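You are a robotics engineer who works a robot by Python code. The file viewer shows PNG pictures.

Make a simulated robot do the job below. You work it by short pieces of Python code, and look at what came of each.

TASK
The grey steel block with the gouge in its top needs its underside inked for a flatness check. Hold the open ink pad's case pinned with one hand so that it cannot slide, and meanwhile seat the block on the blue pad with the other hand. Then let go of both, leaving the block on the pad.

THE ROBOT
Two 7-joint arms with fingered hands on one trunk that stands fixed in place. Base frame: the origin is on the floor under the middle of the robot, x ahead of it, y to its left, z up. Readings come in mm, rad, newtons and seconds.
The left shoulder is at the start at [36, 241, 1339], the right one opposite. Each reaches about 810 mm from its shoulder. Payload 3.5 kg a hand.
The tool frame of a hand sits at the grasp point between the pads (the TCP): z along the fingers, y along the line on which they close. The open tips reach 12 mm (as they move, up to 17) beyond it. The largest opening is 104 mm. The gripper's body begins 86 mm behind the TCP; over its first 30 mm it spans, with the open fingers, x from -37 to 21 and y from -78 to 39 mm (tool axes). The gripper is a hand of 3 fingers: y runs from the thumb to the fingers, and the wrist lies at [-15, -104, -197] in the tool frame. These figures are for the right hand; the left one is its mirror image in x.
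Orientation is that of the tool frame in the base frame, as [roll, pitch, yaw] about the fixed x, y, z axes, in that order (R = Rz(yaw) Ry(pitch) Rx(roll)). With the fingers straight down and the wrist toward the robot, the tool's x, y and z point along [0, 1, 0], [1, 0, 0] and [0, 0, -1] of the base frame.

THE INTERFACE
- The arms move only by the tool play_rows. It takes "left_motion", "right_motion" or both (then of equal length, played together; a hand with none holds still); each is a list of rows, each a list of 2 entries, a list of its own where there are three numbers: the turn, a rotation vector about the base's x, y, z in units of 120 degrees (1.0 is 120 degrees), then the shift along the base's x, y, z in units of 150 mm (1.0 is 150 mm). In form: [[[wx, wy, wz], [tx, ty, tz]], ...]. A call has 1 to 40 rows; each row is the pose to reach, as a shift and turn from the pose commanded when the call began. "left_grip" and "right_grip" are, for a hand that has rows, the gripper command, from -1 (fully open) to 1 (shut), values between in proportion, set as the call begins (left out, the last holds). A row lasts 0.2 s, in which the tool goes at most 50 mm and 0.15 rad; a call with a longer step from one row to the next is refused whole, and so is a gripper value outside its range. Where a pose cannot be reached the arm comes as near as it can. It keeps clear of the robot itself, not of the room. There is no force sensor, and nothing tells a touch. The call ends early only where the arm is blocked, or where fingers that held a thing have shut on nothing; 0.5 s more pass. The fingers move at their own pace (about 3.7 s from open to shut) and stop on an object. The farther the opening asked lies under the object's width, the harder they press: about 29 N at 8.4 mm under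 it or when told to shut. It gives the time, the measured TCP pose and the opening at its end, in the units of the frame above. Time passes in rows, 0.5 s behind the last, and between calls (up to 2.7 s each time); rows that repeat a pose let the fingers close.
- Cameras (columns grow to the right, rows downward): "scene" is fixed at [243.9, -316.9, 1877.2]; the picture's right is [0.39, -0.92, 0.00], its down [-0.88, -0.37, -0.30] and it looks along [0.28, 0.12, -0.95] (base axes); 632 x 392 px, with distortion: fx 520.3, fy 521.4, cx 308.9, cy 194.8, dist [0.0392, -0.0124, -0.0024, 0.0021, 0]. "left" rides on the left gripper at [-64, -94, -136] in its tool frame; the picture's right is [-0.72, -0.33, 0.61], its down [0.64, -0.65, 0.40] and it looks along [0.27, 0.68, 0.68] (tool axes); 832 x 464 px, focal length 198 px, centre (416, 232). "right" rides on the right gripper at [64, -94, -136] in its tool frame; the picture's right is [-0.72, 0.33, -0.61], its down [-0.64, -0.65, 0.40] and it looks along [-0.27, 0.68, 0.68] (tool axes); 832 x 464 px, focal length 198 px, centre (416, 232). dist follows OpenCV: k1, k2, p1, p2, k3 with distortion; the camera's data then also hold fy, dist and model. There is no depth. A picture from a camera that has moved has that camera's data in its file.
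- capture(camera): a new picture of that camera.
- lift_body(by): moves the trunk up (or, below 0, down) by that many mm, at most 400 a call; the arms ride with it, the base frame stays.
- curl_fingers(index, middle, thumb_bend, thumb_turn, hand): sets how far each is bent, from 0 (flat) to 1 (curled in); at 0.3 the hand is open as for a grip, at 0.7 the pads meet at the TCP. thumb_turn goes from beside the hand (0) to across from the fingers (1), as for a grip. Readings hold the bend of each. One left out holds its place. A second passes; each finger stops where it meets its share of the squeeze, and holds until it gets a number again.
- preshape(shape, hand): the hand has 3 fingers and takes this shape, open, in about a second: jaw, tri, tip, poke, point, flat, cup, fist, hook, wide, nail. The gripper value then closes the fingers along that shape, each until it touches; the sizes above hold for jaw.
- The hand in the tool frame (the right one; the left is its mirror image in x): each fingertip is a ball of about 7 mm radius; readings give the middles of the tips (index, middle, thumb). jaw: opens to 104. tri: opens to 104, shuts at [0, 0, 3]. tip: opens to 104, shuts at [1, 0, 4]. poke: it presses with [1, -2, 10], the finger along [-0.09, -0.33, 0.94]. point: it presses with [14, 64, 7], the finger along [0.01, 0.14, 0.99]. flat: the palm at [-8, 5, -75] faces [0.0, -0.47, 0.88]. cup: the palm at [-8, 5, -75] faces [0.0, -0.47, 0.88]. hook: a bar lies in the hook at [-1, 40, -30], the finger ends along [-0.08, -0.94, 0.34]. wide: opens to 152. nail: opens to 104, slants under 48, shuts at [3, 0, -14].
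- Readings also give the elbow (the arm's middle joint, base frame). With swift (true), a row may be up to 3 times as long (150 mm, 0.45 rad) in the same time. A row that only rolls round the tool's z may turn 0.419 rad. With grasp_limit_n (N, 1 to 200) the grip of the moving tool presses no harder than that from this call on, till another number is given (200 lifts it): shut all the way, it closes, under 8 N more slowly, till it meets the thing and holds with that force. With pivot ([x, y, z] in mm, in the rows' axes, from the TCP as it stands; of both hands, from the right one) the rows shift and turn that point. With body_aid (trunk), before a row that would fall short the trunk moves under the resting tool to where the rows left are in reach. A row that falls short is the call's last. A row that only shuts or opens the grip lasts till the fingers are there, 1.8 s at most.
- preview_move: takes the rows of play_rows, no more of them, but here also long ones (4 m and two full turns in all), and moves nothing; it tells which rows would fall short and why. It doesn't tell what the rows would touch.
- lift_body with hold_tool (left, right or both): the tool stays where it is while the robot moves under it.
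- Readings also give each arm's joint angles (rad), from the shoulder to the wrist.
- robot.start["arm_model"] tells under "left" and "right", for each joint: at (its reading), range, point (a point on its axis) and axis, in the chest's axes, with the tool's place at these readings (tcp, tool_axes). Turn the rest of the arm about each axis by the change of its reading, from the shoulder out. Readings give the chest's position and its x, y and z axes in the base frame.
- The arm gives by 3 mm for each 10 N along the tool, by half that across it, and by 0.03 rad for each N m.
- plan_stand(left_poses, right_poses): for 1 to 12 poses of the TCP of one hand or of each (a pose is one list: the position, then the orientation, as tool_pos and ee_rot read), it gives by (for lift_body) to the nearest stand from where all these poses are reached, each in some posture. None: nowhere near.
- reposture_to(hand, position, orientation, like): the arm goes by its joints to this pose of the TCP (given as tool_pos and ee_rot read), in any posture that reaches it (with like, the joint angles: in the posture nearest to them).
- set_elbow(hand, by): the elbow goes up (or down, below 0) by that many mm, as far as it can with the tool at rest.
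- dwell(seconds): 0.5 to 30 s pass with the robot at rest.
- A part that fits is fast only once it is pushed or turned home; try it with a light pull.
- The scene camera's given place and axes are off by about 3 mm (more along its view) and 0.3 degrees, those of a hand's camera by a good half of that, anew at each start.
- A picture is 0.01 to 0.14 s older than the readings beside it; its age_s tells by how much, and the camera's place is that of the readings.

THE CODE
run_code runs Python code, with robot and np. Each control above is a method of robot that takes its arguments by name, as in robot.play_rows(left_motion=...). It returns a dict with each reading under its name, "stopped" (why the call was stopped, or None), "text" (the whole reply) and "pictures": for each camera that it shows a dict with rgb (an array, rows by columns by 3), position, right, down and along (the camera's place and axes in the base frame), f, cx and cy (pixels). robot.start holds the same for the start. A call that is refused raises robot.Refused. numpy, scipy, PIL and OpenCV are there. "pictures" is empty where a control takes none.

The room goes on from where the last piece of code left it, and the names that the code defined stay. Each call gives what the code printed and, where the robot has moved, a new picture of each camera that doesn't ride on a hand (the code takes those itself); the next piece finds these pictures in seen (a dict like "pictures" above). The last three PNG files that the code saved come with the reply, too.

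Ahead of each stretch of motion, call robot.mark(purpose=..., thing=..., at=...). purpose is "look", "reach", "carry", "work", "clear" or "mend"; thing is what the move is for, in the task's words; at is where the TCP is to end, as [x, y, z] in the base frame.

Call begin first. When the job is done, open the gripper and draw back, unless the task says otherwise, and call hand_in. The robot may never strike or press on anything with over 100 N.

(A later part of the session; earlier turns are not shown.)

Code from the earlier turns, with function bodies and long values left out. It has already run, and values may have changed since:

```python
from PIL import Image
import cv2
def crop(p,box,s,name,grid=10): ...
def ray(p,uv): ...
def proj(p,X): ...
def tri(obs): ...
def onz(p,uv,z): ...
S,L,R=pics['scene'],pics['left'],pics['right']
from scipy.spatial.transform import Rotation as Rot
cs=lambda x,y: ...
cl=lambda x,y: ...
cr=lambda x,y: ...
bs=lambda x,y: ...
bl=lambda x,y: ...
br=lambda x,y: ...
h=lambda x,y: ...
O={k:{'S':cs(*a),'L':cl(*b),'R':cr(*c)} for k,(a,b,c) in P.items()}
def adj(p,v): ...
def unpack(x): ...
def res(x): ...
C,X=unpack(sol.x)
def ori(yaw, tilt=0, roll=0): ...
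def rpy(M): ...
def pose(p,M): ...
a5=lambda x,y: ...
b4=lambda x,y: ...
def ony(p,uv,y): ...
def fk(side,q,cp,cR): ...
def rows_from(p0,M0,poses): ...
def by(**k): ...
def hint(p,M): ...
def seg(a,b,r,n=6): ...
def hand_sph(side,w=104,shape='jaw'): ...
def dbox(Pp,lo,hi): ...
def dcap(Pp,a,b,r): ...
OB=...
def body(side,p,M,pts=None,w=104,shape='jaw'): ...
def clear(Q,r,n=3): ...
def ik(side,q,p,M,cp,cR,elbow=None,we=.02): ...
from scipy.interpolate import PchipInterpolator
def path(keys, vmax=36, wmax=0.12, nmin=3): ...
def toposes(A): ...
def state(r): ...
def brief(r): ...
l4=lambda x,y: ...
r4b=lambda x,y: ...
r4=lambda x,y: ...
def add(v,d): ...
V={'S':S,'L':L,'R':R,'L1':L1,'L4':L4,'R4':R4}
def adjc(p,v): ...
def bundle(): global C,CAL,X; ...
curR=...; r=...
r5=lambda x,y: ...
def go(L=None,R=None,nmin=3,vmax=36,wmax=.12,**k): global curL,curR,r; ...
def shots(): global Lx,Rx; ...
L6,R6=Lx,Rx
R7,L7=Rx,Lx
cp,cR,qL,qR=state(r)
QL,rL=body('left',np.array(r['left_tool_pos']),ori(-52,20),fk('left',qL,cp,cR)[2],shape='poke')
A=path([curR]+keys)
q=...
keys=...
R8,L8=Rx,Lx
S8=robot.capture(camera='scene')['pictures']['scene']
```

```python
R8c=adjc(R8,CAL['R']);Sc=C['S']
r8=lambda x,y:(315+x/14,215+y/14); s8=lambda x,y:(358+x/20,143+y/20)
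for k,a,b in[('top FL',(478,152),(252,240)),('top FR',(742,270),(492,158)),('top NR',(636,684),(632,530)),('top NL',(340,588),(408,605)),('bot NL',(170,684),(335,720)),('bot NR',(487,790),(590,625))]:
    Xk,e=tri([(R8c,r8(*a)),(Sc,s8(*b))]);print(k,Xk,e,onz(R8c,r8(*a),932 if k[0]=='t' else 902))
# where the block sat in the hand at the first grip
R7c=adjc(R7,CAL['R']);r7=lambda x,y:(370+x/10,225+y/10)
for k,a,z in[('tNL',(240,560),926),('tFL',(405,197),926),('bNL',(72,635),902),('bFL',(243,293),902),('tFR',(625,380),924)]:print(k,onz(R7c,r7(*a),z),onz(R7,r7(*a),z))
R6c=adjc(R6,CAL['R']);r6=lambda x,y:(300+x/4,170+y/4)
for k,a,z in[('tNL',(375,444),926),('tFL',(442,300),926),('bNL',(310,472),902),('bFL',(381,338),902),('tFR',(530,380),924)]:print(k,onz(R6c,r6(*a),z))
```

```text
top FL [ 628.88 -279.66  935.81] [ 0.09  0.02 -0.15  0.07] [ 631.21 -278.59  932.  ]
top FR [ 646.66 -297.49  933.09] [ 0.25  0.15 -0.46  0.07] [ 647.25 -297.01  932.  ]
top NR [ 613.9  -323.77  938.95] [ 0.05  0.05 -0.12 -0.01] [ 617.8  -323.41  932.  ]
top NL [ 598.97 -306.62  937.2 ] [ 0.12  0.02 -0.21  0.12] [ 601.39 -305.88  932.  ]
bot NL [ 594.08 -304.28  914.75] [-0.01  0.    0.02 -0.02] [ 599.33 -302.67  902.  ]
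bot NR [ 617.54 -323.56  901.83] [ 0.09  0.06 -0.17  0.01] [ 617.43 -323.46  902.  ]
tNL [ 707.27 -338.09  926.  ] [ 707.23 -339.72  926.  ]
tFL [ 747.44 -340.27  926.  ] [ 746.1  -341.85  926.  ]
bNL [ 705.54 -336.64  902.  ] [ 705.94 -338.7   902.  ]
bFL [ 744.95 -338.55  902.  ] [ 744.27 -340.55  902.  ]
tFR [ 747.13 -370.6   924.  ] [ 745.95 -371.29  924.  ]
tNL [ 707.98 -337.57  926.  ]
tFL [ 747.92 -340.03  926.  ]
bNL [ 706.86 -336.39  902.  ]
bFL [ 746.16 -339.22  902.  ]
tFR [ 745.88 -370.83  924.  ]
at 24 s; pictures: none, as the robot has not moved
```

```python
print('sponge',[onz(R8c,r6(*a),z).round() for a,z in[((240,199),902),((215,180),902),((150,95),902),((272,166),929),((245,150),929),((378,100),929)]])
OB['stamp']=lambda Q:dcap(Q,[503,-512,900],[503,-512,960],20)
def dsponge(Q):
    Rm=Rot.from_euler('z',9,degrees=True).as_matrix()
    return dbox((Q-[692,-220,0])@Rm,[-35,-48,900],[35,48,930])
OB['sponge']=dsponge
OB['table']=lambda Q:dbox(Q,[338,-535,860],[1000,1000,901.5])
OB['case']=lambda Q:dbox(Q,[367,-296,900],[513,-184,932])
def path(keys,vmax=36,wmax=.12,nmin=3):
    K=np.array([list(k)+[0]*(6-len(k)) for k in keys],float)
    cost=lambda D:np.maximum(np.linalg.norm(D[:,:3],axis=1)/vmax,np.radians(np.linalg.norm(D[:,3:],axis=1))/wmax)+1e-9
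    u=np.r_[0,np.cumsum(cost(np.diff(K,axis=0)))]
    F=PchipInterpolator(u,K)(np.linspace(0,u[-1],400));s=np.r_[0,np.cumsum(cost(np.diff(F,axis=0)))]
    n=max(nmin,int(np.ceil(s[-1]+1.8)))
    v=np.minimum(1,np.minimum(np.arange(1,n+1),np.arange(n,0,-1))*.37);t=np.cumsum(v)/v.sum()*s[-1]
    return np.array([np.interp(t,s,F[:,j]) for j in range(6)]).T
def toposes(A):return [(a[:3],ori(*a[3:])) for a in A]
curL=np.array([*r['left_tool_pos'],-52,20,0]);curR=np.array([*r['right_tool_pos'],np.degrees(1.974)-90,0,0])
cp,cR,qL,qR=state(r)
def check(keys,start=None,q=None,w=56,every=1):
    A=path([curR if start is None else start]+keys);q=np.array(r['right_joint angles']) if q is None else q
    for i,a in enumerate(A):
        M=ori(*a[3:]);q,e=ik('right',q,a[:3],M,cp,cR);c=fk('right',q,cp,cR)[2]
        Q,r_=body('right',a[:3],M,c,w)
        d=(np.linalg.norm(Q[:,None]-QL[None],axis=2)-r_[:,None]-rL[None]).min()
        if i%every==0 or i==len(A)-1:print(a.round(),round(e,1),q,c[3].round(),clear(Q,r_,3),'L',round(d))
    return A,q
g=np.array([-2,-.6,3.5]);yw=42.2
uh=np.array([-np.sin(np.radians(yw)),np.cos(np.radians(yw)),0])
Bc=np.array([623.5,-300,917.])
for phi in(30,35,40,45):
    pg=Bc+2*uh+[0,0,2]-ori(yw,0,-phi)@g
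    print(phi);A1,q1=check([[*(pg+[0,0,45]),yw,0,-phi],[*pg,yw,0,-phi]],every=50)
phi=35;pg=Bc+2*uh+[0,0,2]-ori(yw,0,-phi)@g
A1,q1=check([[*(pg+[0,0,45]),yw,0,-phi],[*pg,yw,0,-phi]])
pe=np.array([610,-345,902+15])-ori(-35,0,55)@g
A2,q2=check([[*(pg+[-2,-4,10]),yw,0,-phi],[*(pe+[0,0,10]),-35,0,55],[*pe,-35,0,55]],start=A1[-1],q=q1,w=40,every=2)
print(robot.preview_move(right_motion=rows_from(curR[:3],ori(*curR[3:]),toposes(np.vstack([A1,A2]))))['text'])
```

```text
sponge [array([ 670., -268.,  902.]), array([ 665., -259.,  902.]), array([ 661., -222.,  902.]), array([ 668., -269.,  929.]), array([ 663., -261.,  929.]), array([ 729., -259.,  929.])]
30
[ 621. -352.  992.   24.    0.   -2.] 0.0 [ 1.87  1.05 -1.46  1.47  1.57 -1.12 -0.01] [ 268. -488. 1135.] [('sponge', 74), ('table', 76), ('scale', 87)] L 131
[ 620. -296.  921.   42.    0.  -30.] 0.0 [ 1.76  1.03 -1.6   1.85  0.96 -0.93  0.11] [ 274. -485. 1111.] [('sponge', 2), ('table', 3), ('scale', 42)] L 26
35
[ 621. -352.  992.   24.    0.   -2.] 0.0 [ 1.87  1.05 -1.46  1.47  1.56 -1.12 -0.01] [ 268. -488. 1135.] [('sponge', 74), ('table', 76), ('scale', 87)] L 130
[ 620. -295.  921.   42.    0.  -35.] 0.0 [ 1.75  1.03 -1.61  1.9   0.82 -0.96  0.18] [ 274. -485. 1109.] [('table', 2), ('sponge', 3), ('scale', 38)] L 22
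40
[ 621. -353.  992.   24.    0.   -2.] 0.0 [ 1.87  1.05 -1.46  1.47  1.56 -1.12 -0.  ] [ 268. -489. 1135.] [('sponge', 75), ('table', 76), ('scale', 87)] L 130
[ 620. -295.  920.   42.    0.  -40.] 0.0 [ 1.74  1.03 -1.63  1.95  0.69 -0.99  0.24] [ 275. -484. 1106.] [('table', 2), ('sponge', 4), ('scale', 34)] L 20
45
[ 621. -353.  992.   24.    0.   -2.] 0.0 [ 1.87  1.05 -1.46  1.47  1.56 -1.12 -0.  ] [ 268. -489. 1136.] [('sponge', 75), ('table', 76), ('scale', 87)] L 130
[ 620. -295.  920.   42.    0.  -45.] 0.0 [ 1.72  1.02 -1.66  1.99  0.56 -1.03  0.29] [ 277. -482. 1103.] [('table', 1), ('sponge', 4), ('case', 22)] L 9
[ 621. -352.  992.   24.    0.   -2.] 0.0 [ 1.87  1.05 -1.46  1.47  1.56 -1.12 -0.01] [ 268. -488. 1135.] [('sponge', 74), ('table', 76), ('scale', 87)] L 130
[ 621. -344.  992.   27.    0.   -7.] 0.0 [ 1.88  1.05 -1.48  1.53  1.5  -1.11  0.  ] [ 269. -488. 1137.] [('sponge', 68), ('table', 76), ('scale', 85)] L 116
[ 620. -334.  991.   30.    0.  -13.] 0.0 [ 1.89  1.04 -1.5   1.61  1.4  -1.1   0.01] [ 270. -487. 1138.] [('sponge', 60), ('table', 74), ('scale', 82)] L 98
[ 620. -324.  990.   33.    0.  -19.] 0.0 [ 1.9   1.04 -1.51  1.69  1.3  -1.09  0.03] [ 271. -486. 1138.] [('sponge', 53), ('table', 72), ('scale', 80)] L 80
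[ 620. -314.  987.   36.    0.  -25.] 0.0 [ 1.89  1.04 -1.53  1.77  1.19 -1.08  0.05] [ 272. -485. 1137.] [('sponge', 46), ('table', 69), ('scale', 78)] L 63
[ 620. -303.  981.   40.    0.  -30.] 0.0 [ 1.88  1.03 -1.56  1.84  1.07 -1.06  0.07] [ 273. -485. 1134.] [('sponge', 39), ('table', 63), ('scale', 75)] L 46
[ 620. -295.  960.   42.    0.  -35.] 0.0 [ 1.83  1.03 -1.58  1.9   0.93 -1.02  0.12] [ 274. -485. 1124.] [('sponge', 21), ('table', 42), ('scale', 63)] L 28
[ 620. -295.  934.   42.    0.  -35.] 0.0 [ 1.77  1.03 -1.6   1.9   0.86 -0.98  0.16] [ 274. -485. 1114.] [('sponge', 6), ('table', 15), ('scale', 49)] L 24
[ 620. -295.  921.   42.    0.  -35.] 0.0 [ 1.75  1.03 -1.61  1.9   0.82 -0.96  0.18] [ 274. -485. 1109.] [('table', 2), ('sponge', 3), ('scale', 38)] L 22
[ 618. -301.  931.   42.    0.  -35.] 0.0 [ 1.77  1.05 -1.61  1.91  0.86 -0.97  0.15] [ 269. -488. 1113.] [('table', 12), ('sponge', 17), ('scale', 46)] L 29
[ 614. -317.  931.   34.    0.  -26.] 0.0 [ 1.78  1.06 -1.58  1.83  1.01 -1.    0.19] [ 268. -489. 1116.] [('table', 13), ('sponge', 24), ('scale', 47)] L 34
[ 613. -324.  931.   26.    0.  -16.] 0.0 [ 1.78  1.05 -1.55  1.74  1.15 -1.03  0.26] [ 269. -489. 1117.] [('table', 14), ('sponge', 28), ('scale', 45)] L 40
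[ 612. -329.  931.   17.    0.   -6.] 0.0 [ 1.77  1.07 -1.52  1.67  1.27 -1.03  0.36] [ 266. -491. 1116.] [('table', 14), ('sponge', 36), ('scale', 44)] L 54
[ 611. -334.  931.    8.    0.    5.] 0.0 [ 1.74  1.1  -1.49  1.63  1.36 -1.    0.47] [ 258. -496. 1112.] [('table', 14), ('scale', 42), ('sponge', 46)] L 72
[ 611. -337.  931.   -1.    0.   15.] 0.0 [ 1.7   1.15 -1.46  1.62  1.42 -0.93  0.61] [ 245. -504. 1108.] [('table', 13), ('scale', 41), ('sponge', 54)] L 89
[ 610. -340.  931.   -9.    0.   25.] 0.0 [ 1.65  1.21 -1.45  1.66  1.44 -0.82  0.79] [ 227. -513. 1103.] [('table', 11), ('scale', 41), ('sponge', 60)] L 103
[ 610. -343.  931.  -18.    0.   35.] 0.0 [ 1.59  1.28 -1.45  1.72  1.39 -0.66  1.03] [ 207. -522. 1098.] [('table', 10), ('scale', 40), ('stamp', 64)] L 114
[ 610. -345.  931.  -27.    0.   46.] 0.0 [ 1.51  1.35 -1.44  1.8   1.19 -0.5   1.39] [ 187. -528. 1094.] [('table', 9), ('scale', 40), ('stamp', 50)] L 119
[ 610. -347.  931.  -35.    0.   55.] 0.0 [ 1.34  1.38 -1.35  1.88  0.76 -0.4   1.93] [ 173. -532. 1086.] [('table', 9), ('scale', 37), ('stamp', 45)] L 119
[ 610. -347.  921.  -35.    0.   55.] 0.0 [ 1.3   1.38 -1.34  1.87  0.68 -0.38  2.  ] [ 174. -531. 1082.] [('table', -1), ('scale', 30), ('stamp', 42)] L 116
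every row is in reach
right fingertips at the last pose, as now bent (base frame): [[618.0, -345.0, 923.0], [611.0, -352.0, 909.0], [607.0, -342.0, 918.0]]
at 24 s; pictures: scene
```

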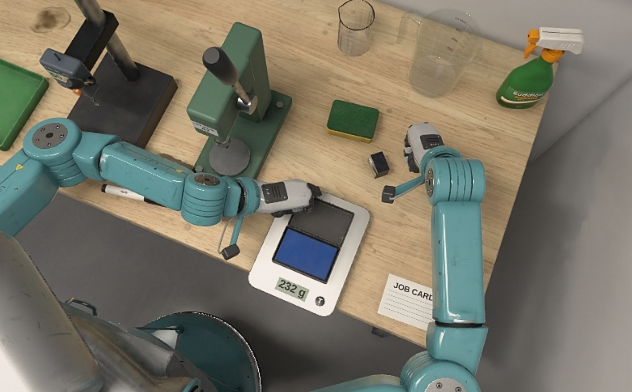

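```python
phi=40;pg=Bc+2*uh+[0,0,2]-ori(yw,0,-phi)@g
robot.mark(purpose='mend',thing='grey steel block',at=[float(v) for v in pg.round()])
go(R=[[*(pg+[0,0,34]),yw,0,-phi]],nmin=9,right_grip=-.1)
def shots(box=(340,200,480,340),s=7):
    global Lx,Rx
    Lx=robot.capture(camera='left')['pictures']['left'];crop(Lx,(200,0,832,420),2,'a.png',50)
    Rx=robot.capture(camera='right')['pictures']['right'];crop(Rx,box,s,'b.png',10)
shots()
```

```text
stopped None t 26.0
left [486.8, -207.6, 931.3] [2.788, 0.0, 0.666] w 0.0 el [381.8, 210.2, 1038.1] q [1.497, -0.01, -1.41, 1.667, 0.59, -1.021, 0.867] tips [[-2.2, -0.3, 2.3], [9.4, -4.3, -46.6], [-5.7, -3.6, -41.3]]
right [621.2, -292.9, 954.8] [3.139, 0.695, 2.306] w 55.8 el [276.5, -486.7, 1118.3] q [1.794, 1.026, -1.59, 1.948, 0.785, -1.042, 0.173] tips [[6.0, 36.3, 3.9], [-10.8, 35.9, 3.9], [0.3, -36.4, 2.6]]
[75.2, -0.0, 1120.2] [[0.9784, 0.0, -0.2068], [0.0, 1.0, -0.0001], [0.2068, 0.0001, 0.9784]] [-214.0, 540.0]
at 26 s; pictures: scene, a.png, b.png
```

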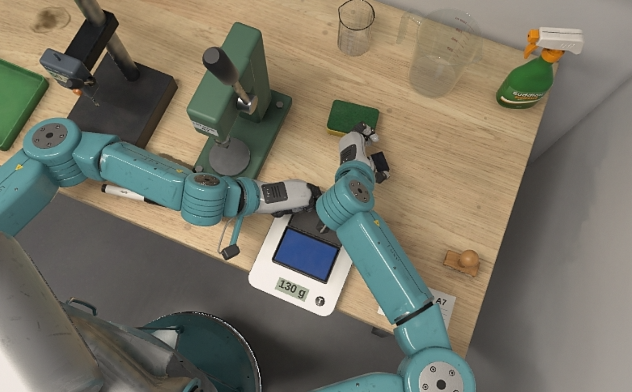

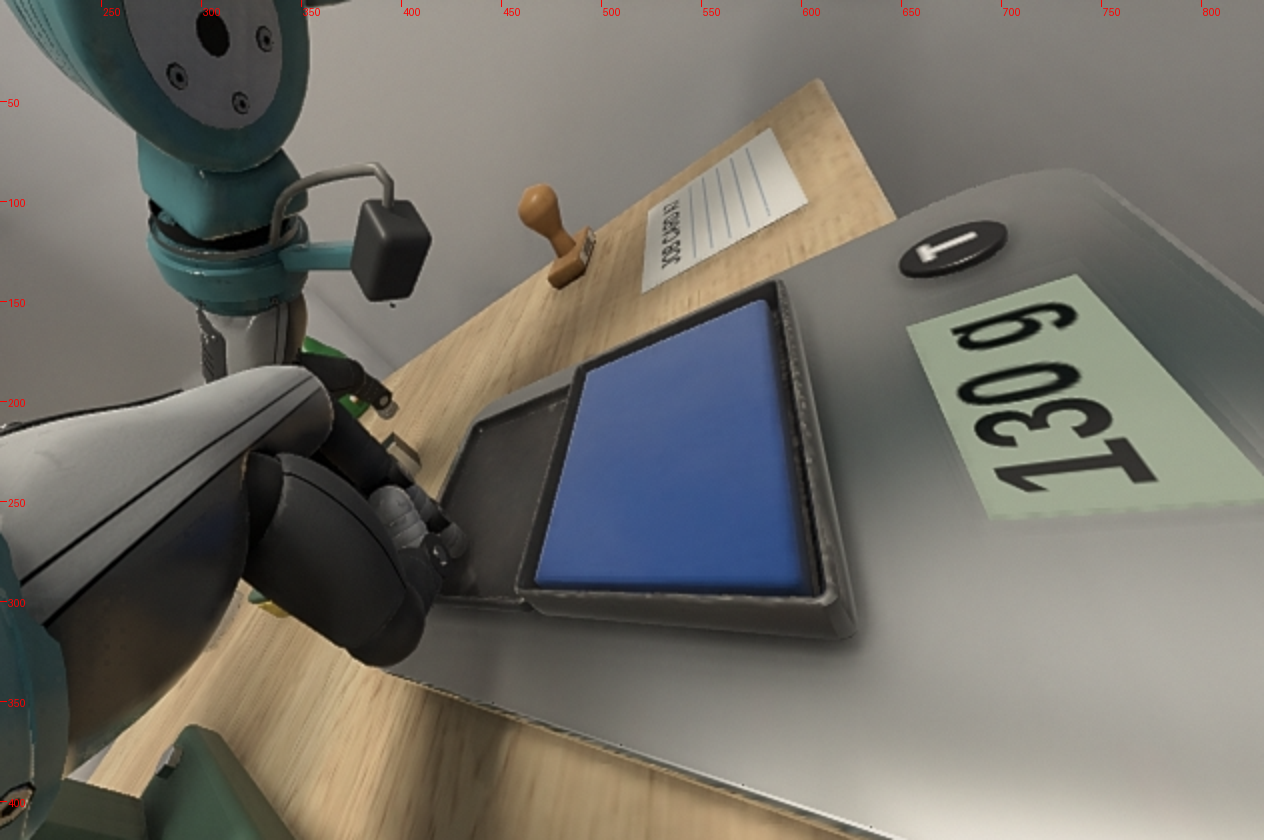

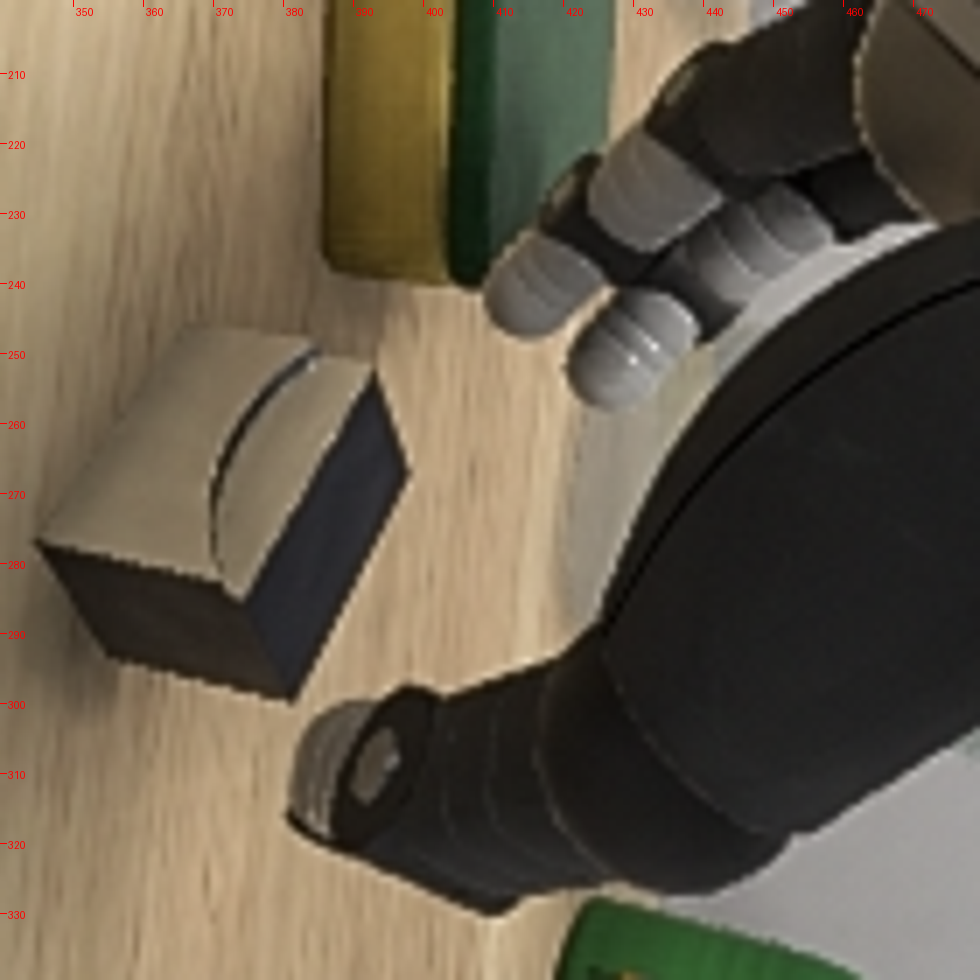

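```python
R9=Rx;r9=lambda x,y:(340+x/7,200+y/7)
V['R8']=R8;V['R9']=R9;V['R6']=R6
add('R8',{'ftop FL':r8(478,152),'ftop FR':r8(742,270),'ftop NR':r8(636,684),'ftop NL':r8(340,588),'table fNL':r8(170,684),'table fNR':r8(487,790)})
add('S',{'ftop FL':s8(252,240),'ftop FR':s8(492,158),'ftop NR':s8(632,530),'ftop NL':s8(408,605),'table fNL':s8(335,720),'table fNR':s8(590,625)})
add('R9',{'ftop FL':r9(375,365),'ftop FR':r9(412,473),'ftop NR':r9(294,704),'ftop NL':r9(242,602),'table fNL':r9(32,540),'table fNR':r9(106,656)})
add('R6',{'btop NL':r6(375,444),'btop FL':r6(442,300),'table bNL':r6(310,472),'btop FR':r6(530,380)})
O['bstep FR']=O.pop('btop FR');O['bstep NR']=O.pop('btop NR')
bundle()
print(onz(C['R9'],r9(185,327),X['table fNL'][2]))
Mr=Rot.from_euler('xyz',r['right_ee_rot']).as_matrix()
for tp in r['right_fingertips']:
    w=np.array(r['right_tool_pos'])+Mr@tp
    print(w,(proj(C['R9'],w)-[340,200])*7,(proj(R9,w)-[340,200])*7)
```

```text
[-1.08 -0.85  0.43 -0.04  0.36 -0.22 -0.05  0.12  0.05  1.61  0.36  1.89 -0.32 -0.83  0.61 -0.26 -0.82 -3.16] 0.7763061837895373
blue FL [ 434.2 -191.   930.7]
blue FR [ 434.  -290.3  930.7]
blue NR [ 371.8 -289.9  930.7]
blue NL [ 371.8 -190.   930.7]
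lid FL [ 510.6 -185.6  925.6]
lid FR [ 510.5 -294.4  925.6]
disp FL [ 347.2 -210.3  917.8]
disp FR [ 347.  -270.2  917.8]
disp NR [ 323.  -270.2  917.8]
disp NL [ 323.2 -209.9  917.8]
btop FL [ 745.9 -339.   927.6]
btop NL [ 706.1 -336.2  927.6]
table bNL [ 705.8 -336.   902. ]
table bNR [ 703.8 -366.2  902. ]
table card [ 433.7 -395.4  902. ]
table card2 [ 357.4 -398.7  902. ]
bolt 1 [475.9  14.7 934.8]
bolt 2 [475.5 -74.2 934.8]
bolt 3 [660.1 -74.3 934.8]
floor FR [ 506.7 -290.7  922.8]
floor FL [ 506.9 -189.9  922.8]
ftop FL [ 629.9 -280.1  932.3]
ftop FR [ 646.2 -298.2  932.3]
ftop NR [ 616.2 -324.5  932.3]
ftop NL [ 600.3 -307.   932.3]
table fNL [ 598.2 -304.3  902. ]
table fNR [ 616.4 -324.4  902. ]
bstep FR [ 743.8 -369.3  925.3]
bstep NR [ 705.1 -366.3  925.3]
[ 627.64 -278.51  901.97]
[ 646.67 -266.94  948.03] [529.11 281.6 ] [522.92 274.15]
[ 655.03 -276.77  958.79] [608.16 353.06] [604.09 347.9 ]
[ 595.21 -318.42  952.54] [361.72 747.1 ] [347.36 754.31]
at 26 s; pictures: none, as the robot has not moved
```

```python
Bc=np.array([622.3,-301.5,917.]);yw=42
def tcp_now():
    p=robot.capture(camera='right')['pictures']['right']
    M=Rot.from_euler('xyz',r['right_ee_rot']).as_matrix()
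    return p['position']-M@np.array([63.5,-94.3,-136.3])
print(tcp_now(),curR)
pg=Bc+1.5*uh+[0,0,1.5]-ori(yw,0,-phi)@g
off=np.array(r['right_tool_pos'])-curR[:3];print(pg,off)
go(R=[[*(pg-off*.7),yw,0,-phi]],nmin=5)
shots()
```

```text
[ 620.56 -293.91  954.27] [ 620.06 -295.31  954.4    42.2     0.    -40.  ]
[ 619.21 -297.18  919.9 ] [1.14 2.41 0.4 ]
stopped None t 27.5
left [486.9, -207.9, 931.7] [2.786, 0.0, 0.666] w 0.0 el [381.8, 210.2, 1038.1] q [1.499, -0.01, -1.408, 1.667, 0.592, -1.023, 0.867] tips [[-3.1, -0.4, 3.4], [9.4, -4.3, -46.6], [-5.7, -3.6, -41.3]]
right [618.2, -297.9, 920.4] [3.139, 0.698, 2.307] w 55.8 el [274.6, -486.4, 1108.0] q [1.751, 1.038, -1.648, 1.951, 0.696, -0.983, 0.234] tips [[6.0, 36.3, 3.9], [-10.8, 35.9, 3.9], [0.3, -36.4, 2.6]]
[75.5, -0.1, 1119.5] [[0.9782, 0.0, -0.2075], [0.0, 1.0, 0.0], [0.2075, 0.0, 0.9782]] [-214.0, 540.0]
at 27 s; pictures: scene, a.png, b.png
```

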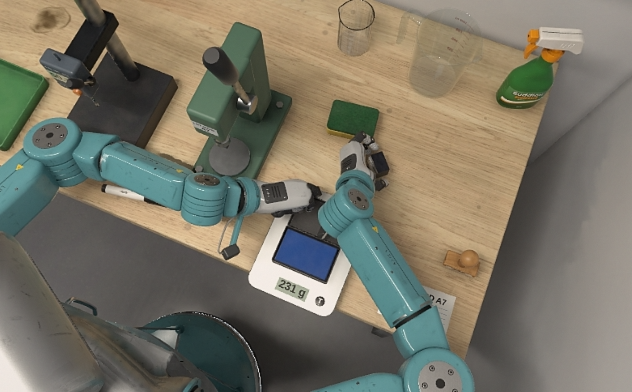

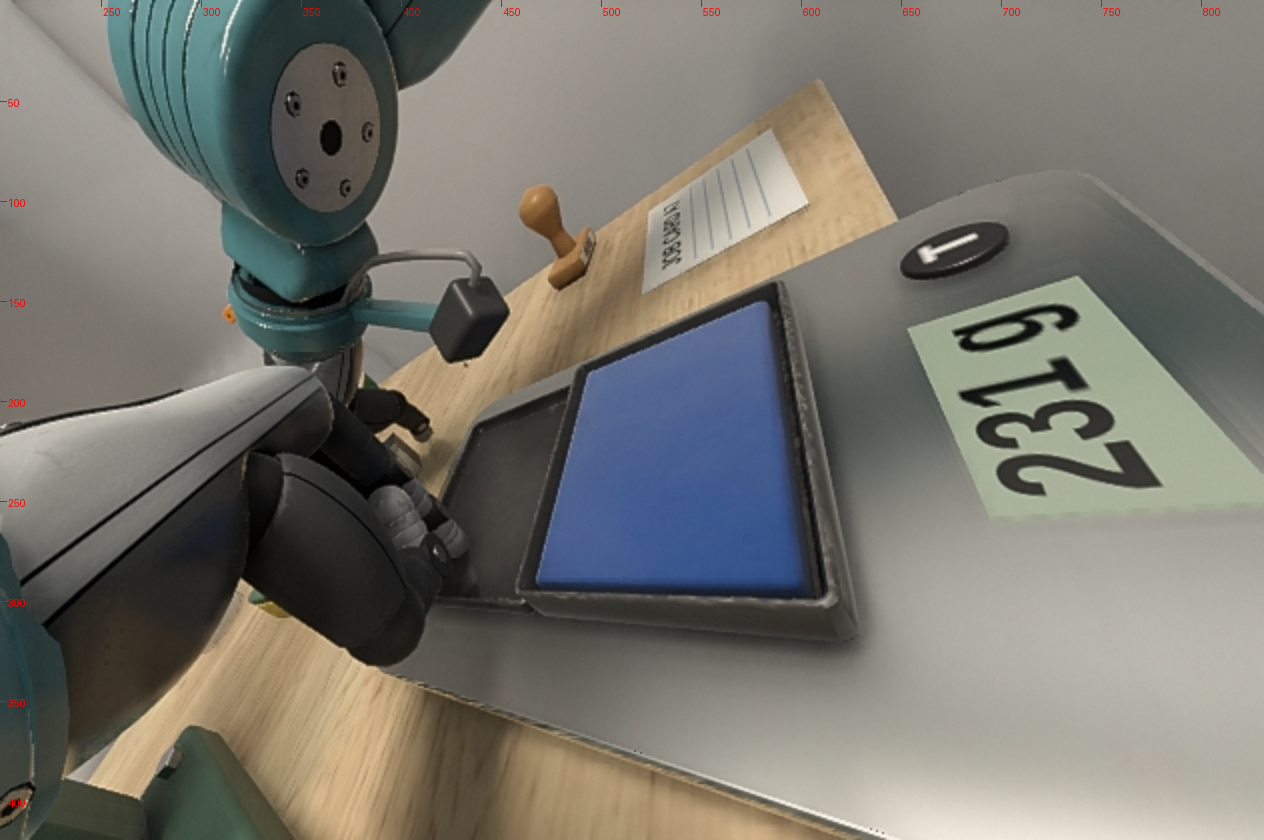

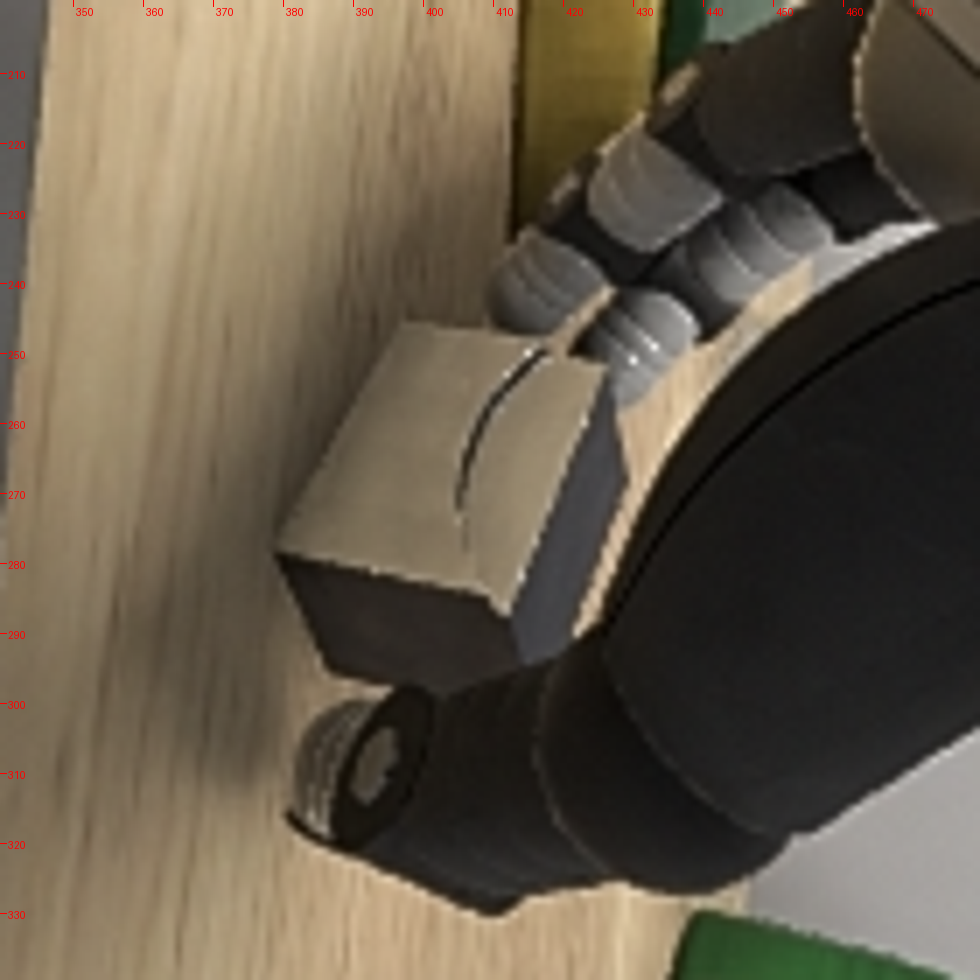

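```python
R10=Rx
Z=[[0,0,0],[0,0,0]]
r=robot.play_rows(right_motion=[Z],right_grip=1.0,grasp_limit_n=12);brief(r);print(r['right_bend'])
shots()
```

```text
stopped None t 29.2
left [487.1, -207.8, 931.8] [2.786, 0.0, 0.666] w 0.0 el [381.8, 210.2, 1038.1] q [1.501, -0.01, -1.408, 1.667, 0.592, -1.023, 0.867] tips [[-3.0, -4.5, 1.0], [9.4, -4.3, -46.6], [-5.7, -3.6, -41.3]]
right [618.3, -297.8, 920.4] [3.14, 0.694, 2.307] w 36.0 el [274.6, -486.4, 1108.0] q [1.751, 1.037, -1.648, 1.951, 0.696, -0.983, 0.234] tips [[6.1, 24.6, 4.0], [-11.2, 24.6, 4.0], [-0.1, -25.1, 3.1]]
[75.5, -0.1, 1119.5] [[0.9782, 0.0, -0.2075], [0.0, 1.0, 0.0], [0.2075, 0.0, 0.9782]] [-214.0, 540.0]
[0.57, 0.56, 0.56, 1.0]
at 29 s; pictures: scene, a.png, b.png
```

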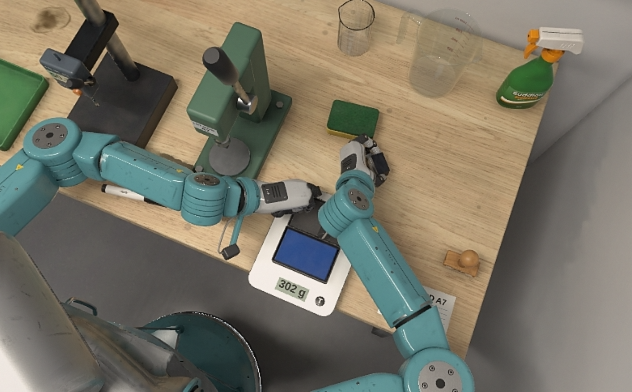

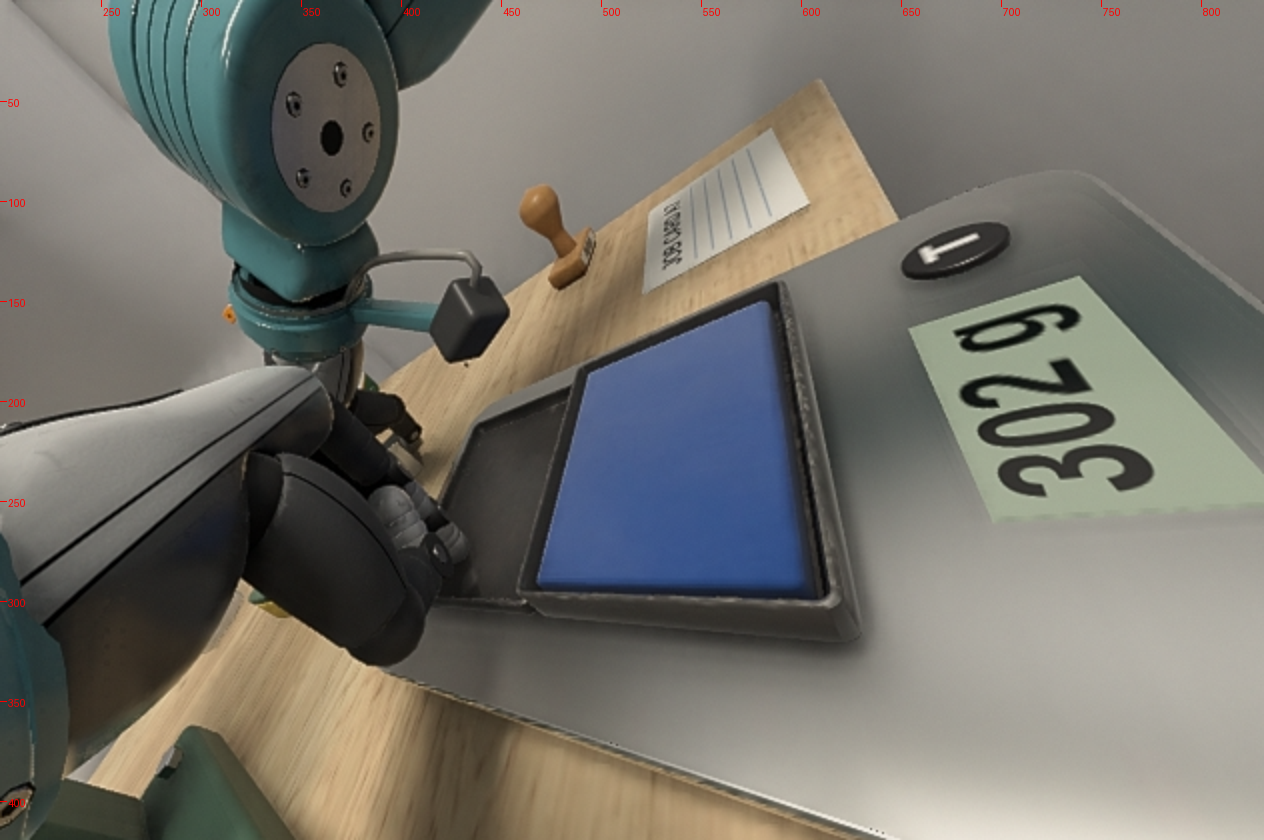

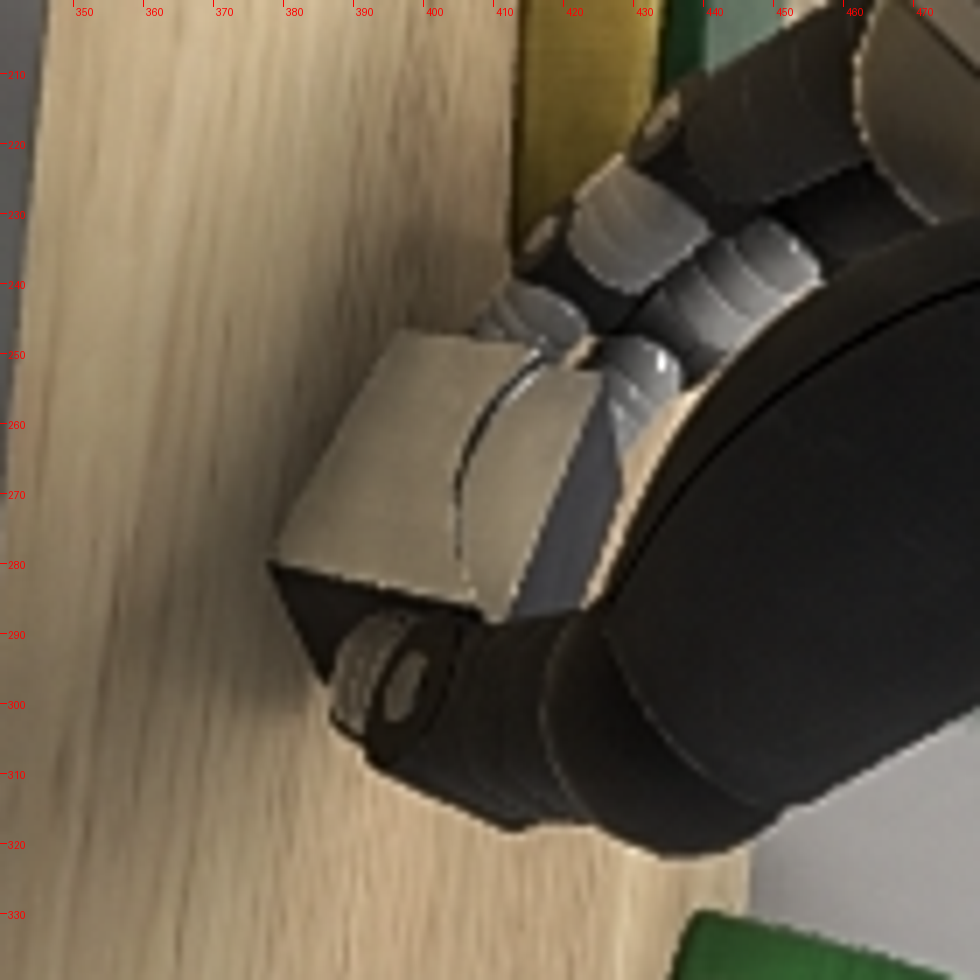

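```python
R11=Rx
Mg=ori(yw,0,-phi);pgm=np.array(r['right_tool_pos'])
bt=Mg.T@(Bc-pgm);print('block centre in tool',bt)
go(R=[[*(curR[:3]+[-2,-3,10]),yw,0,-phi]],nmin=3)
def cmp(a,b,box=(360,225,450,320),s=8):
    im=np.hstack([cv2.resize(p['rgb'][box[1]:box[3],box[0]:box[2]],None,fx=s,fy=s,interpolation=cv2.INTER_CUBIC) for p in(a,b)])
    Image.fromarray(im).save('c.png')
Rx=robot.capture(camera='right')['pictures']['right'];cmp(R11,Rx)
```

```text
block centre in tool [-1.97  0.5   6.09]
stopped None t 30.3
left [487.2, -207.9, 931.6] [2.788, 0.0, 0.666] w 0.0 el [381.8, 210.2, 1038.1] q [1.501, -0.012, -1.408, 1.667, 0.592, -1.023, 0.867] tips [[-3.5, -9.0, -2.8], [9.4, -4.3, -46.6], [-5.7, -3.6, -41.3]]
right [613.7, -302.2, 930.0] [3.14, 0.694, 2.307] w 35.2 el [268.3, -492.3, 1112.2] q [1.77, 1.056, -1.637, 1.962, 0.726, -0.99, 0.209] tips [[6.1, 24.6, 4.0], [-11.0, 24.3, 3.7], [1.0, -27.3, 3.2]]
[75.6, -0.2, 1119.5] [[0.9782, 0.0, -0.2076], [0.0, 1.0, 0.0001], [0.2076, -0.0001, 0.9782]] [-214.0, 540.0]
at 30 s; pictures: scene, c.png
```

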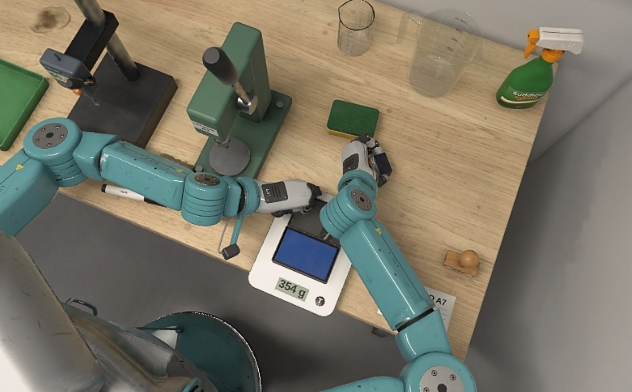

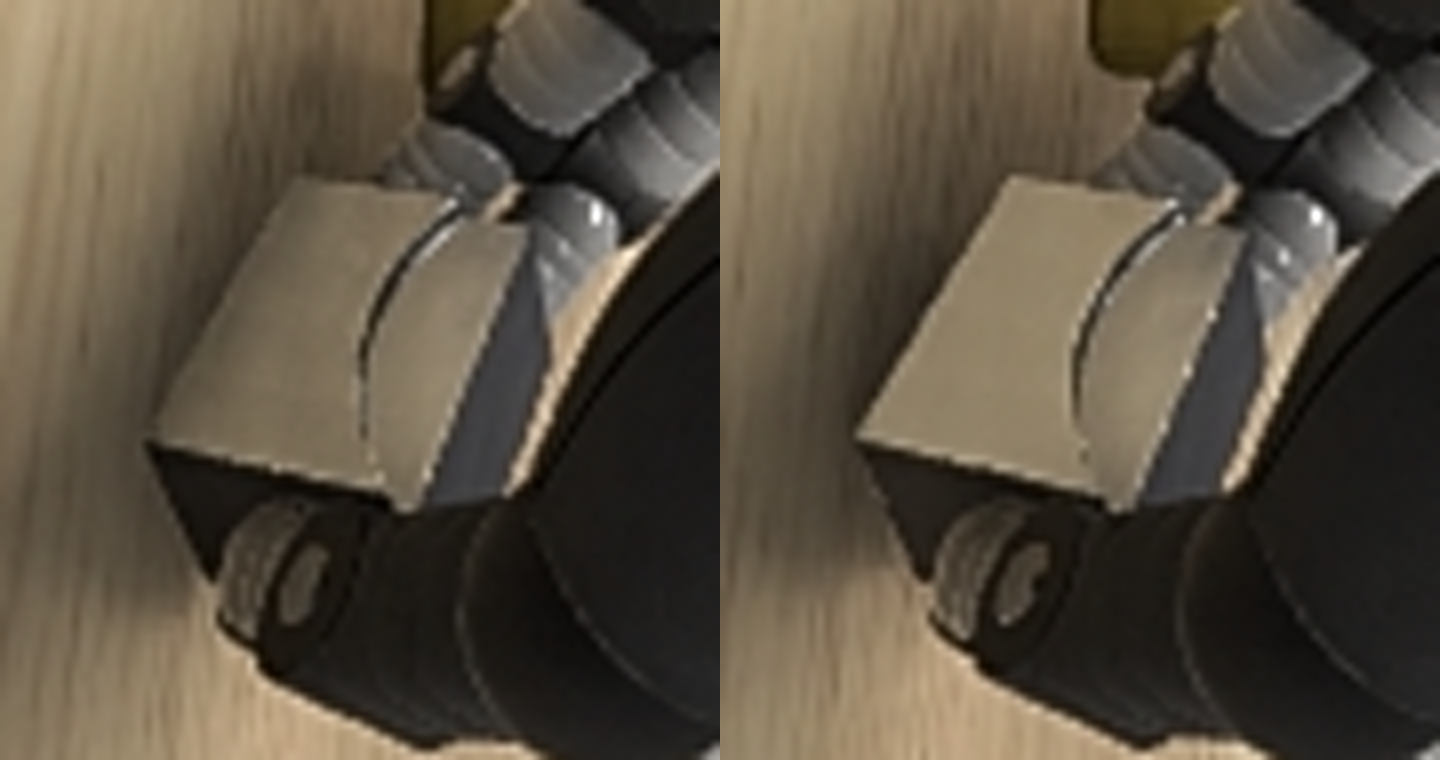

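```python
R12=Rx
print(r['text'])
L12=robot.capture(camera='left')['pictures']['left'];cmp(L7,L12,(360,180,520,340),5)
crop(R12,(0,0,832,464),2,'b.png',50)
S12=robot.capture(camera='scene')['pictures']['scene']
im=np.hstack([cv2.resize(p['rgb'][170:325,240:380],None,fx=5,fy=5,interpolation=cv2.INTER_CUBIC) for p in(S,S12)]);Image.fromarray(im).save('a.png')
```

```text
t: 30.3
left_tool_pos: [487.2, -207.9, 931.6]
left_ee_rot: [2.788, 0.0, 0.666]
left_gripper_width: 0.0
left_shape: poke
left_bend: [0.75, 0.93, 1.0, 1.0]
left_fingertips: [[-3.5, -9.0, -2.8], [9.4, -4.3, -46.6], [-5.7, -3.6, -41.3]]
left_joint angles: [1.501, -0.012, -1.408, 1.667, 0.592, -1.023, 0.867]
left_elbow: [381.8, 210.2, 1038.1]
right_tool_pos: [613.7, -302.2, 930.0]
right_ee_rot: [3.14, 0.694, 2.307]
right_gripper_width: 35.2
right_shape: jaw
right_bend: [0.57, 0.57, 0.56, 1.0]
right_fingertips: [[6.1, 24.6, 4.0], [-11.0, 24.3, 3.7], [1.0, -27.3, 3.2]]
right_joint angles: [1.77, 1.056, -1.637, 1.962, 0.726, -0.99, 0.209]
right_elbow: [268.3, -492.3, 1112.2]
right joints allow a turn about the tool's z of: [0.524, -3.316]
trunk travel left (down, up): [-214.0, 540.0]
chest position: [75.6, -0.2, 1119.5]
chest axes: [[0.9782, 0.0, -0.2076], [0.0, 1.0, 0.0001], [0.2076, -0.0001, 0.9782]]
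at 30 s; pictures: c.png, b.png, a.png
```

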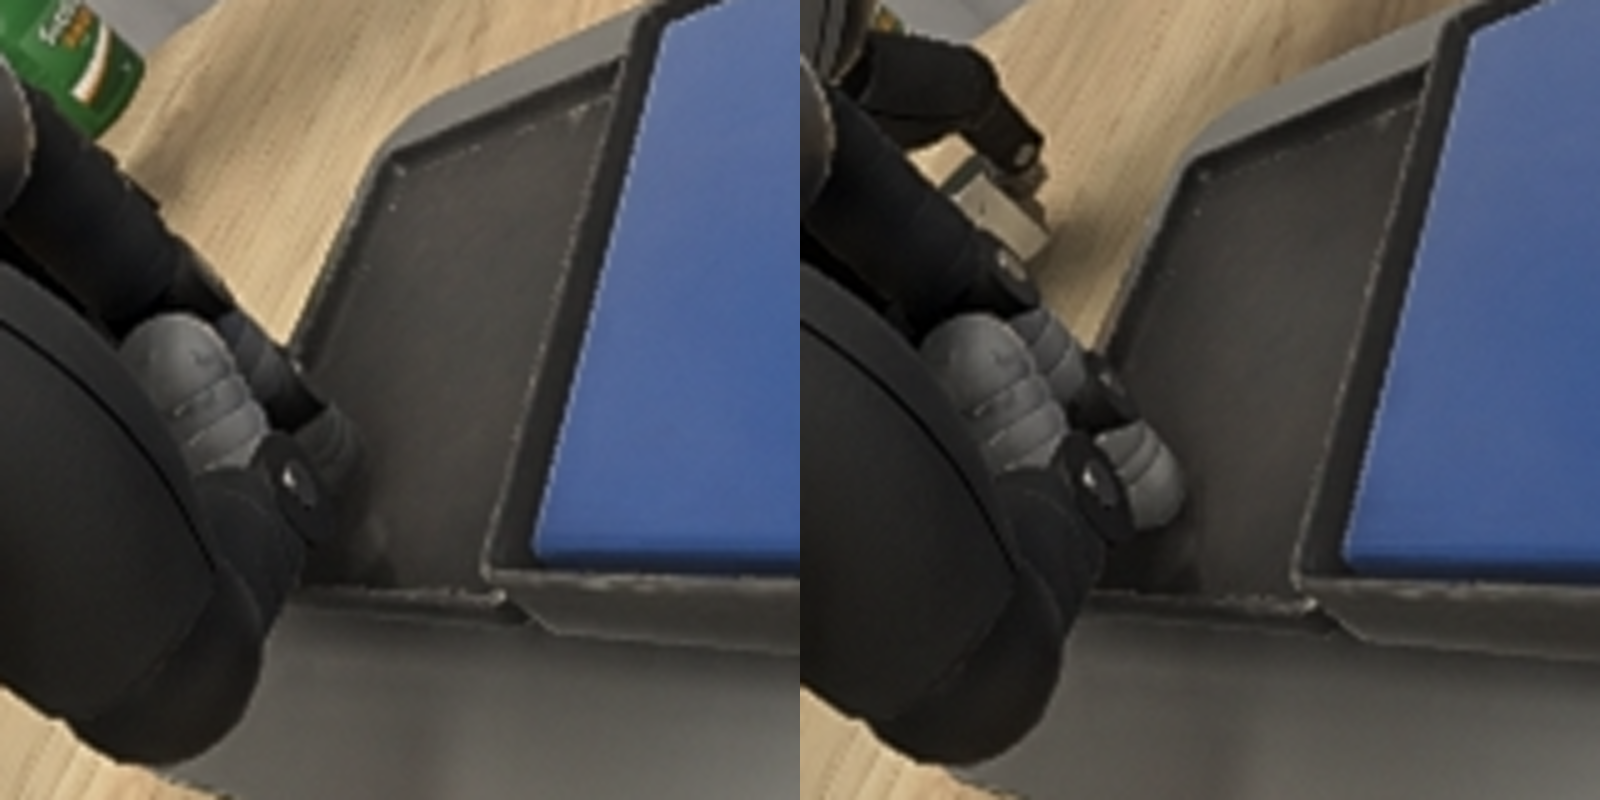

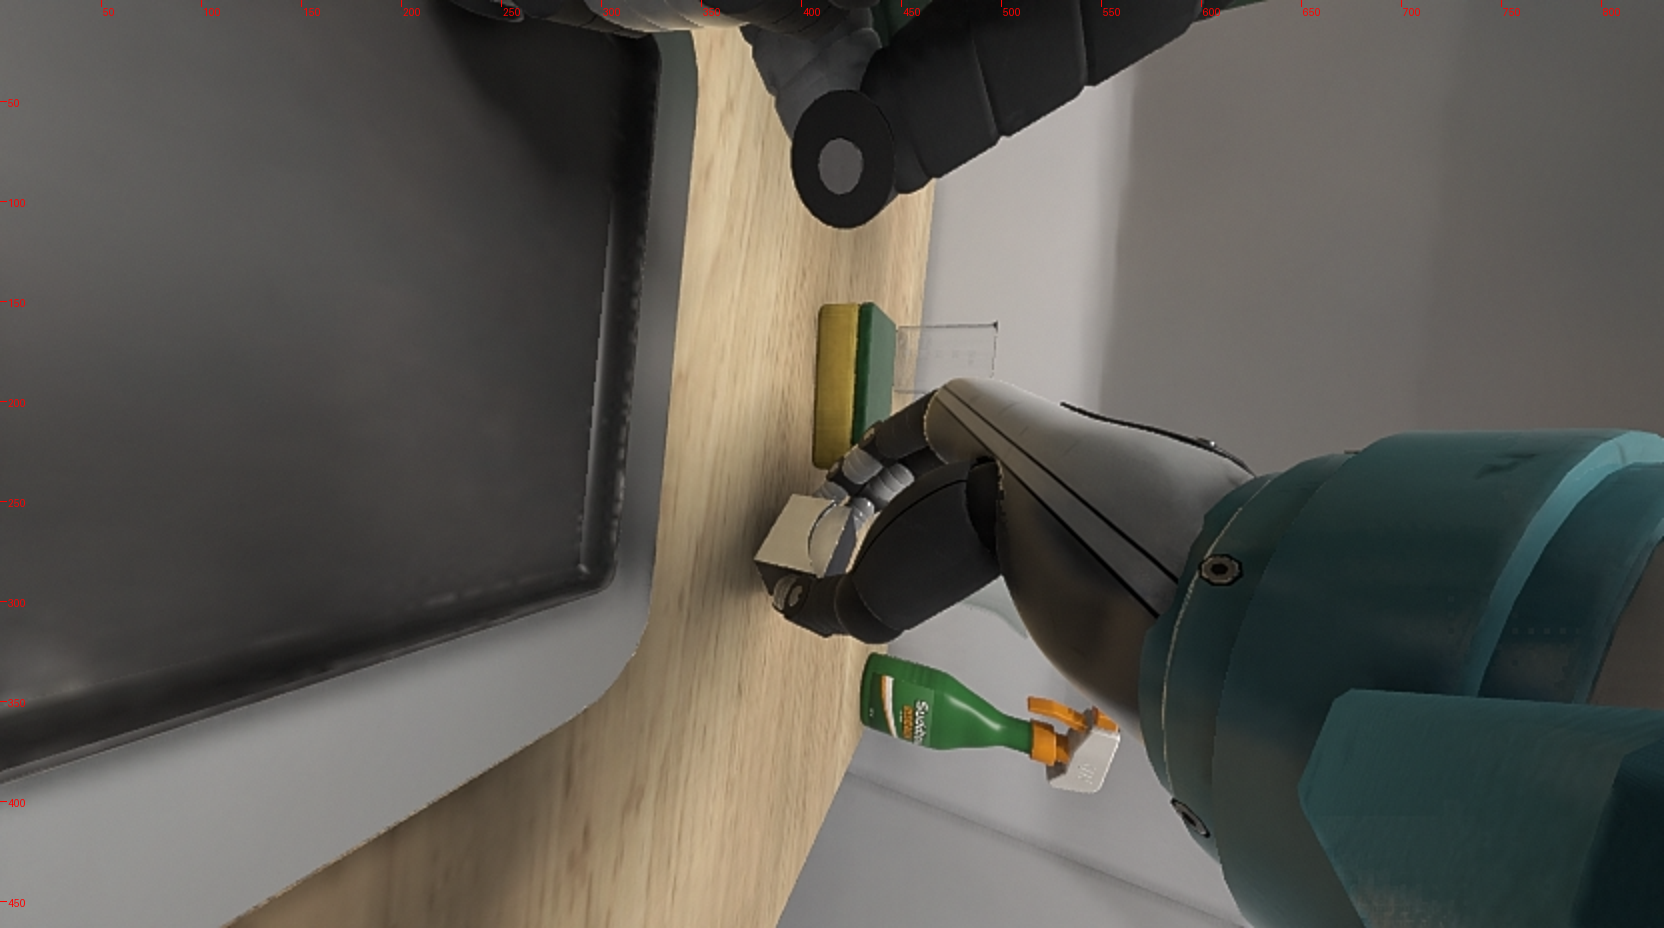

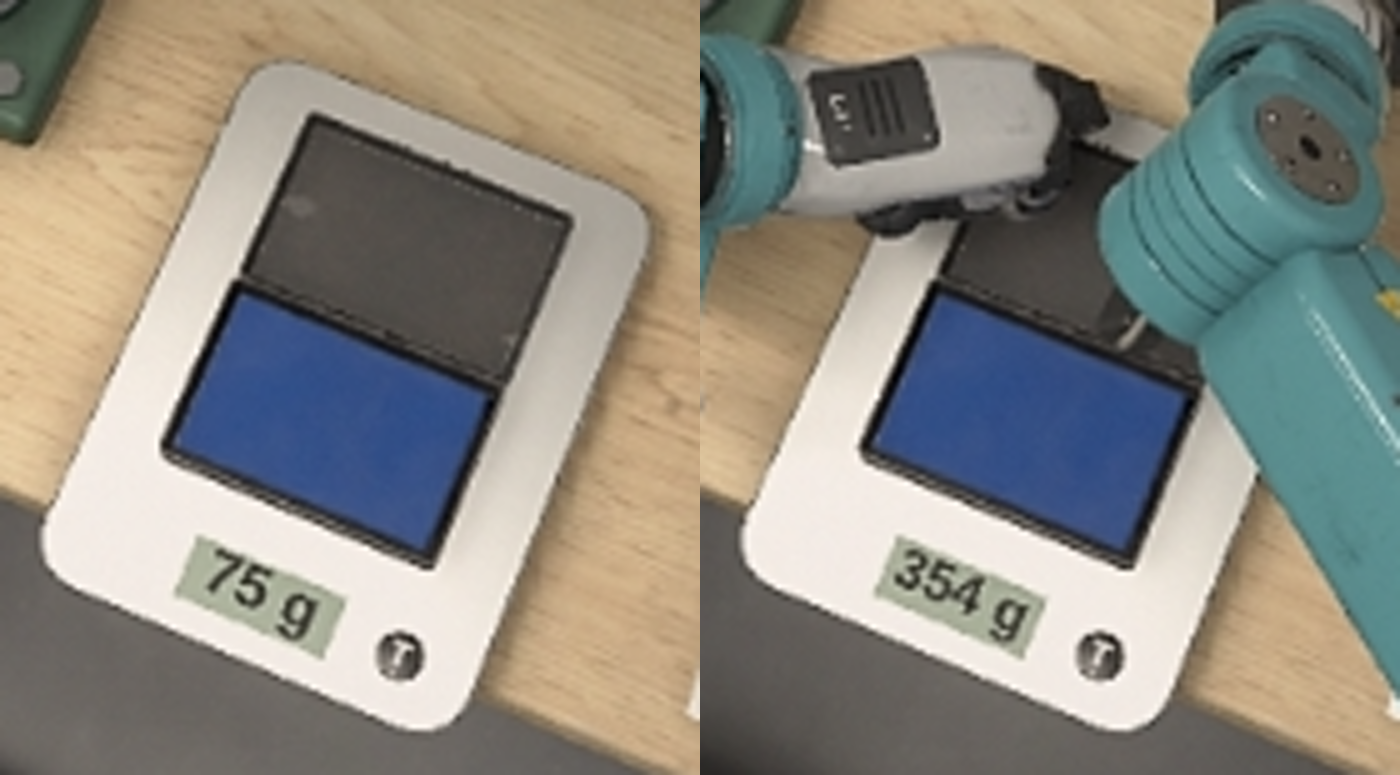

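```python
robot.mark(purpose='mend',thing="ink pad's case",at=[487,-208,931])
r=robot.curl_fingers(index=0.70,hand='left');brief(r);print(r['left_bend'],r['left_shape'])
Rx=robot.capture(camera='right')['pictures']['right'];cmp(R12,Rx);import shutil;shutil.copy('c.png','b.png')
L13=robot.capture(camera='left')['pictures']['left'];cmp(L12,L13,(360,180,520,340),5)
```

```text
stopped None t 31.3
left [488.4, -208.0, 930.1] [2.788, 0.0, 0.666] w 34.0 el [381.8, 210.2, 1038.1] q [1.499, -0.01, -1.41, 1.665, 0.59, -1.021, 0.867] tips [[-6.3, 10.8, 6.4], [9.4, -4.3, -46.6], [-5.7, -3.6, -41.3]]
right [615.5, -302.9, 930.1] [3.14, 0.694, 2.307] w 34.1 el [268.3, -492.3, 1112.2] q [1.768, 1.056, -1.637, 1.962, 0.726, -0.99, 0.211] tips [[6.1, 24.6, 4.0], [-11.2, 24.7, 4.0], [-0.6, -26.1, 3.0]]
[76.2, 0.2, 1118.5] [[0.9782, 0.0, -0.2077], [0.0, 1.0, 0.0001], [0.2077, -0.0001, 0.9782]] [-214.0, 540.0]
[0.64, 0.93, 1.0, 1.0] fingers
at 31 s; pictures: scene, b.png, c.png
```

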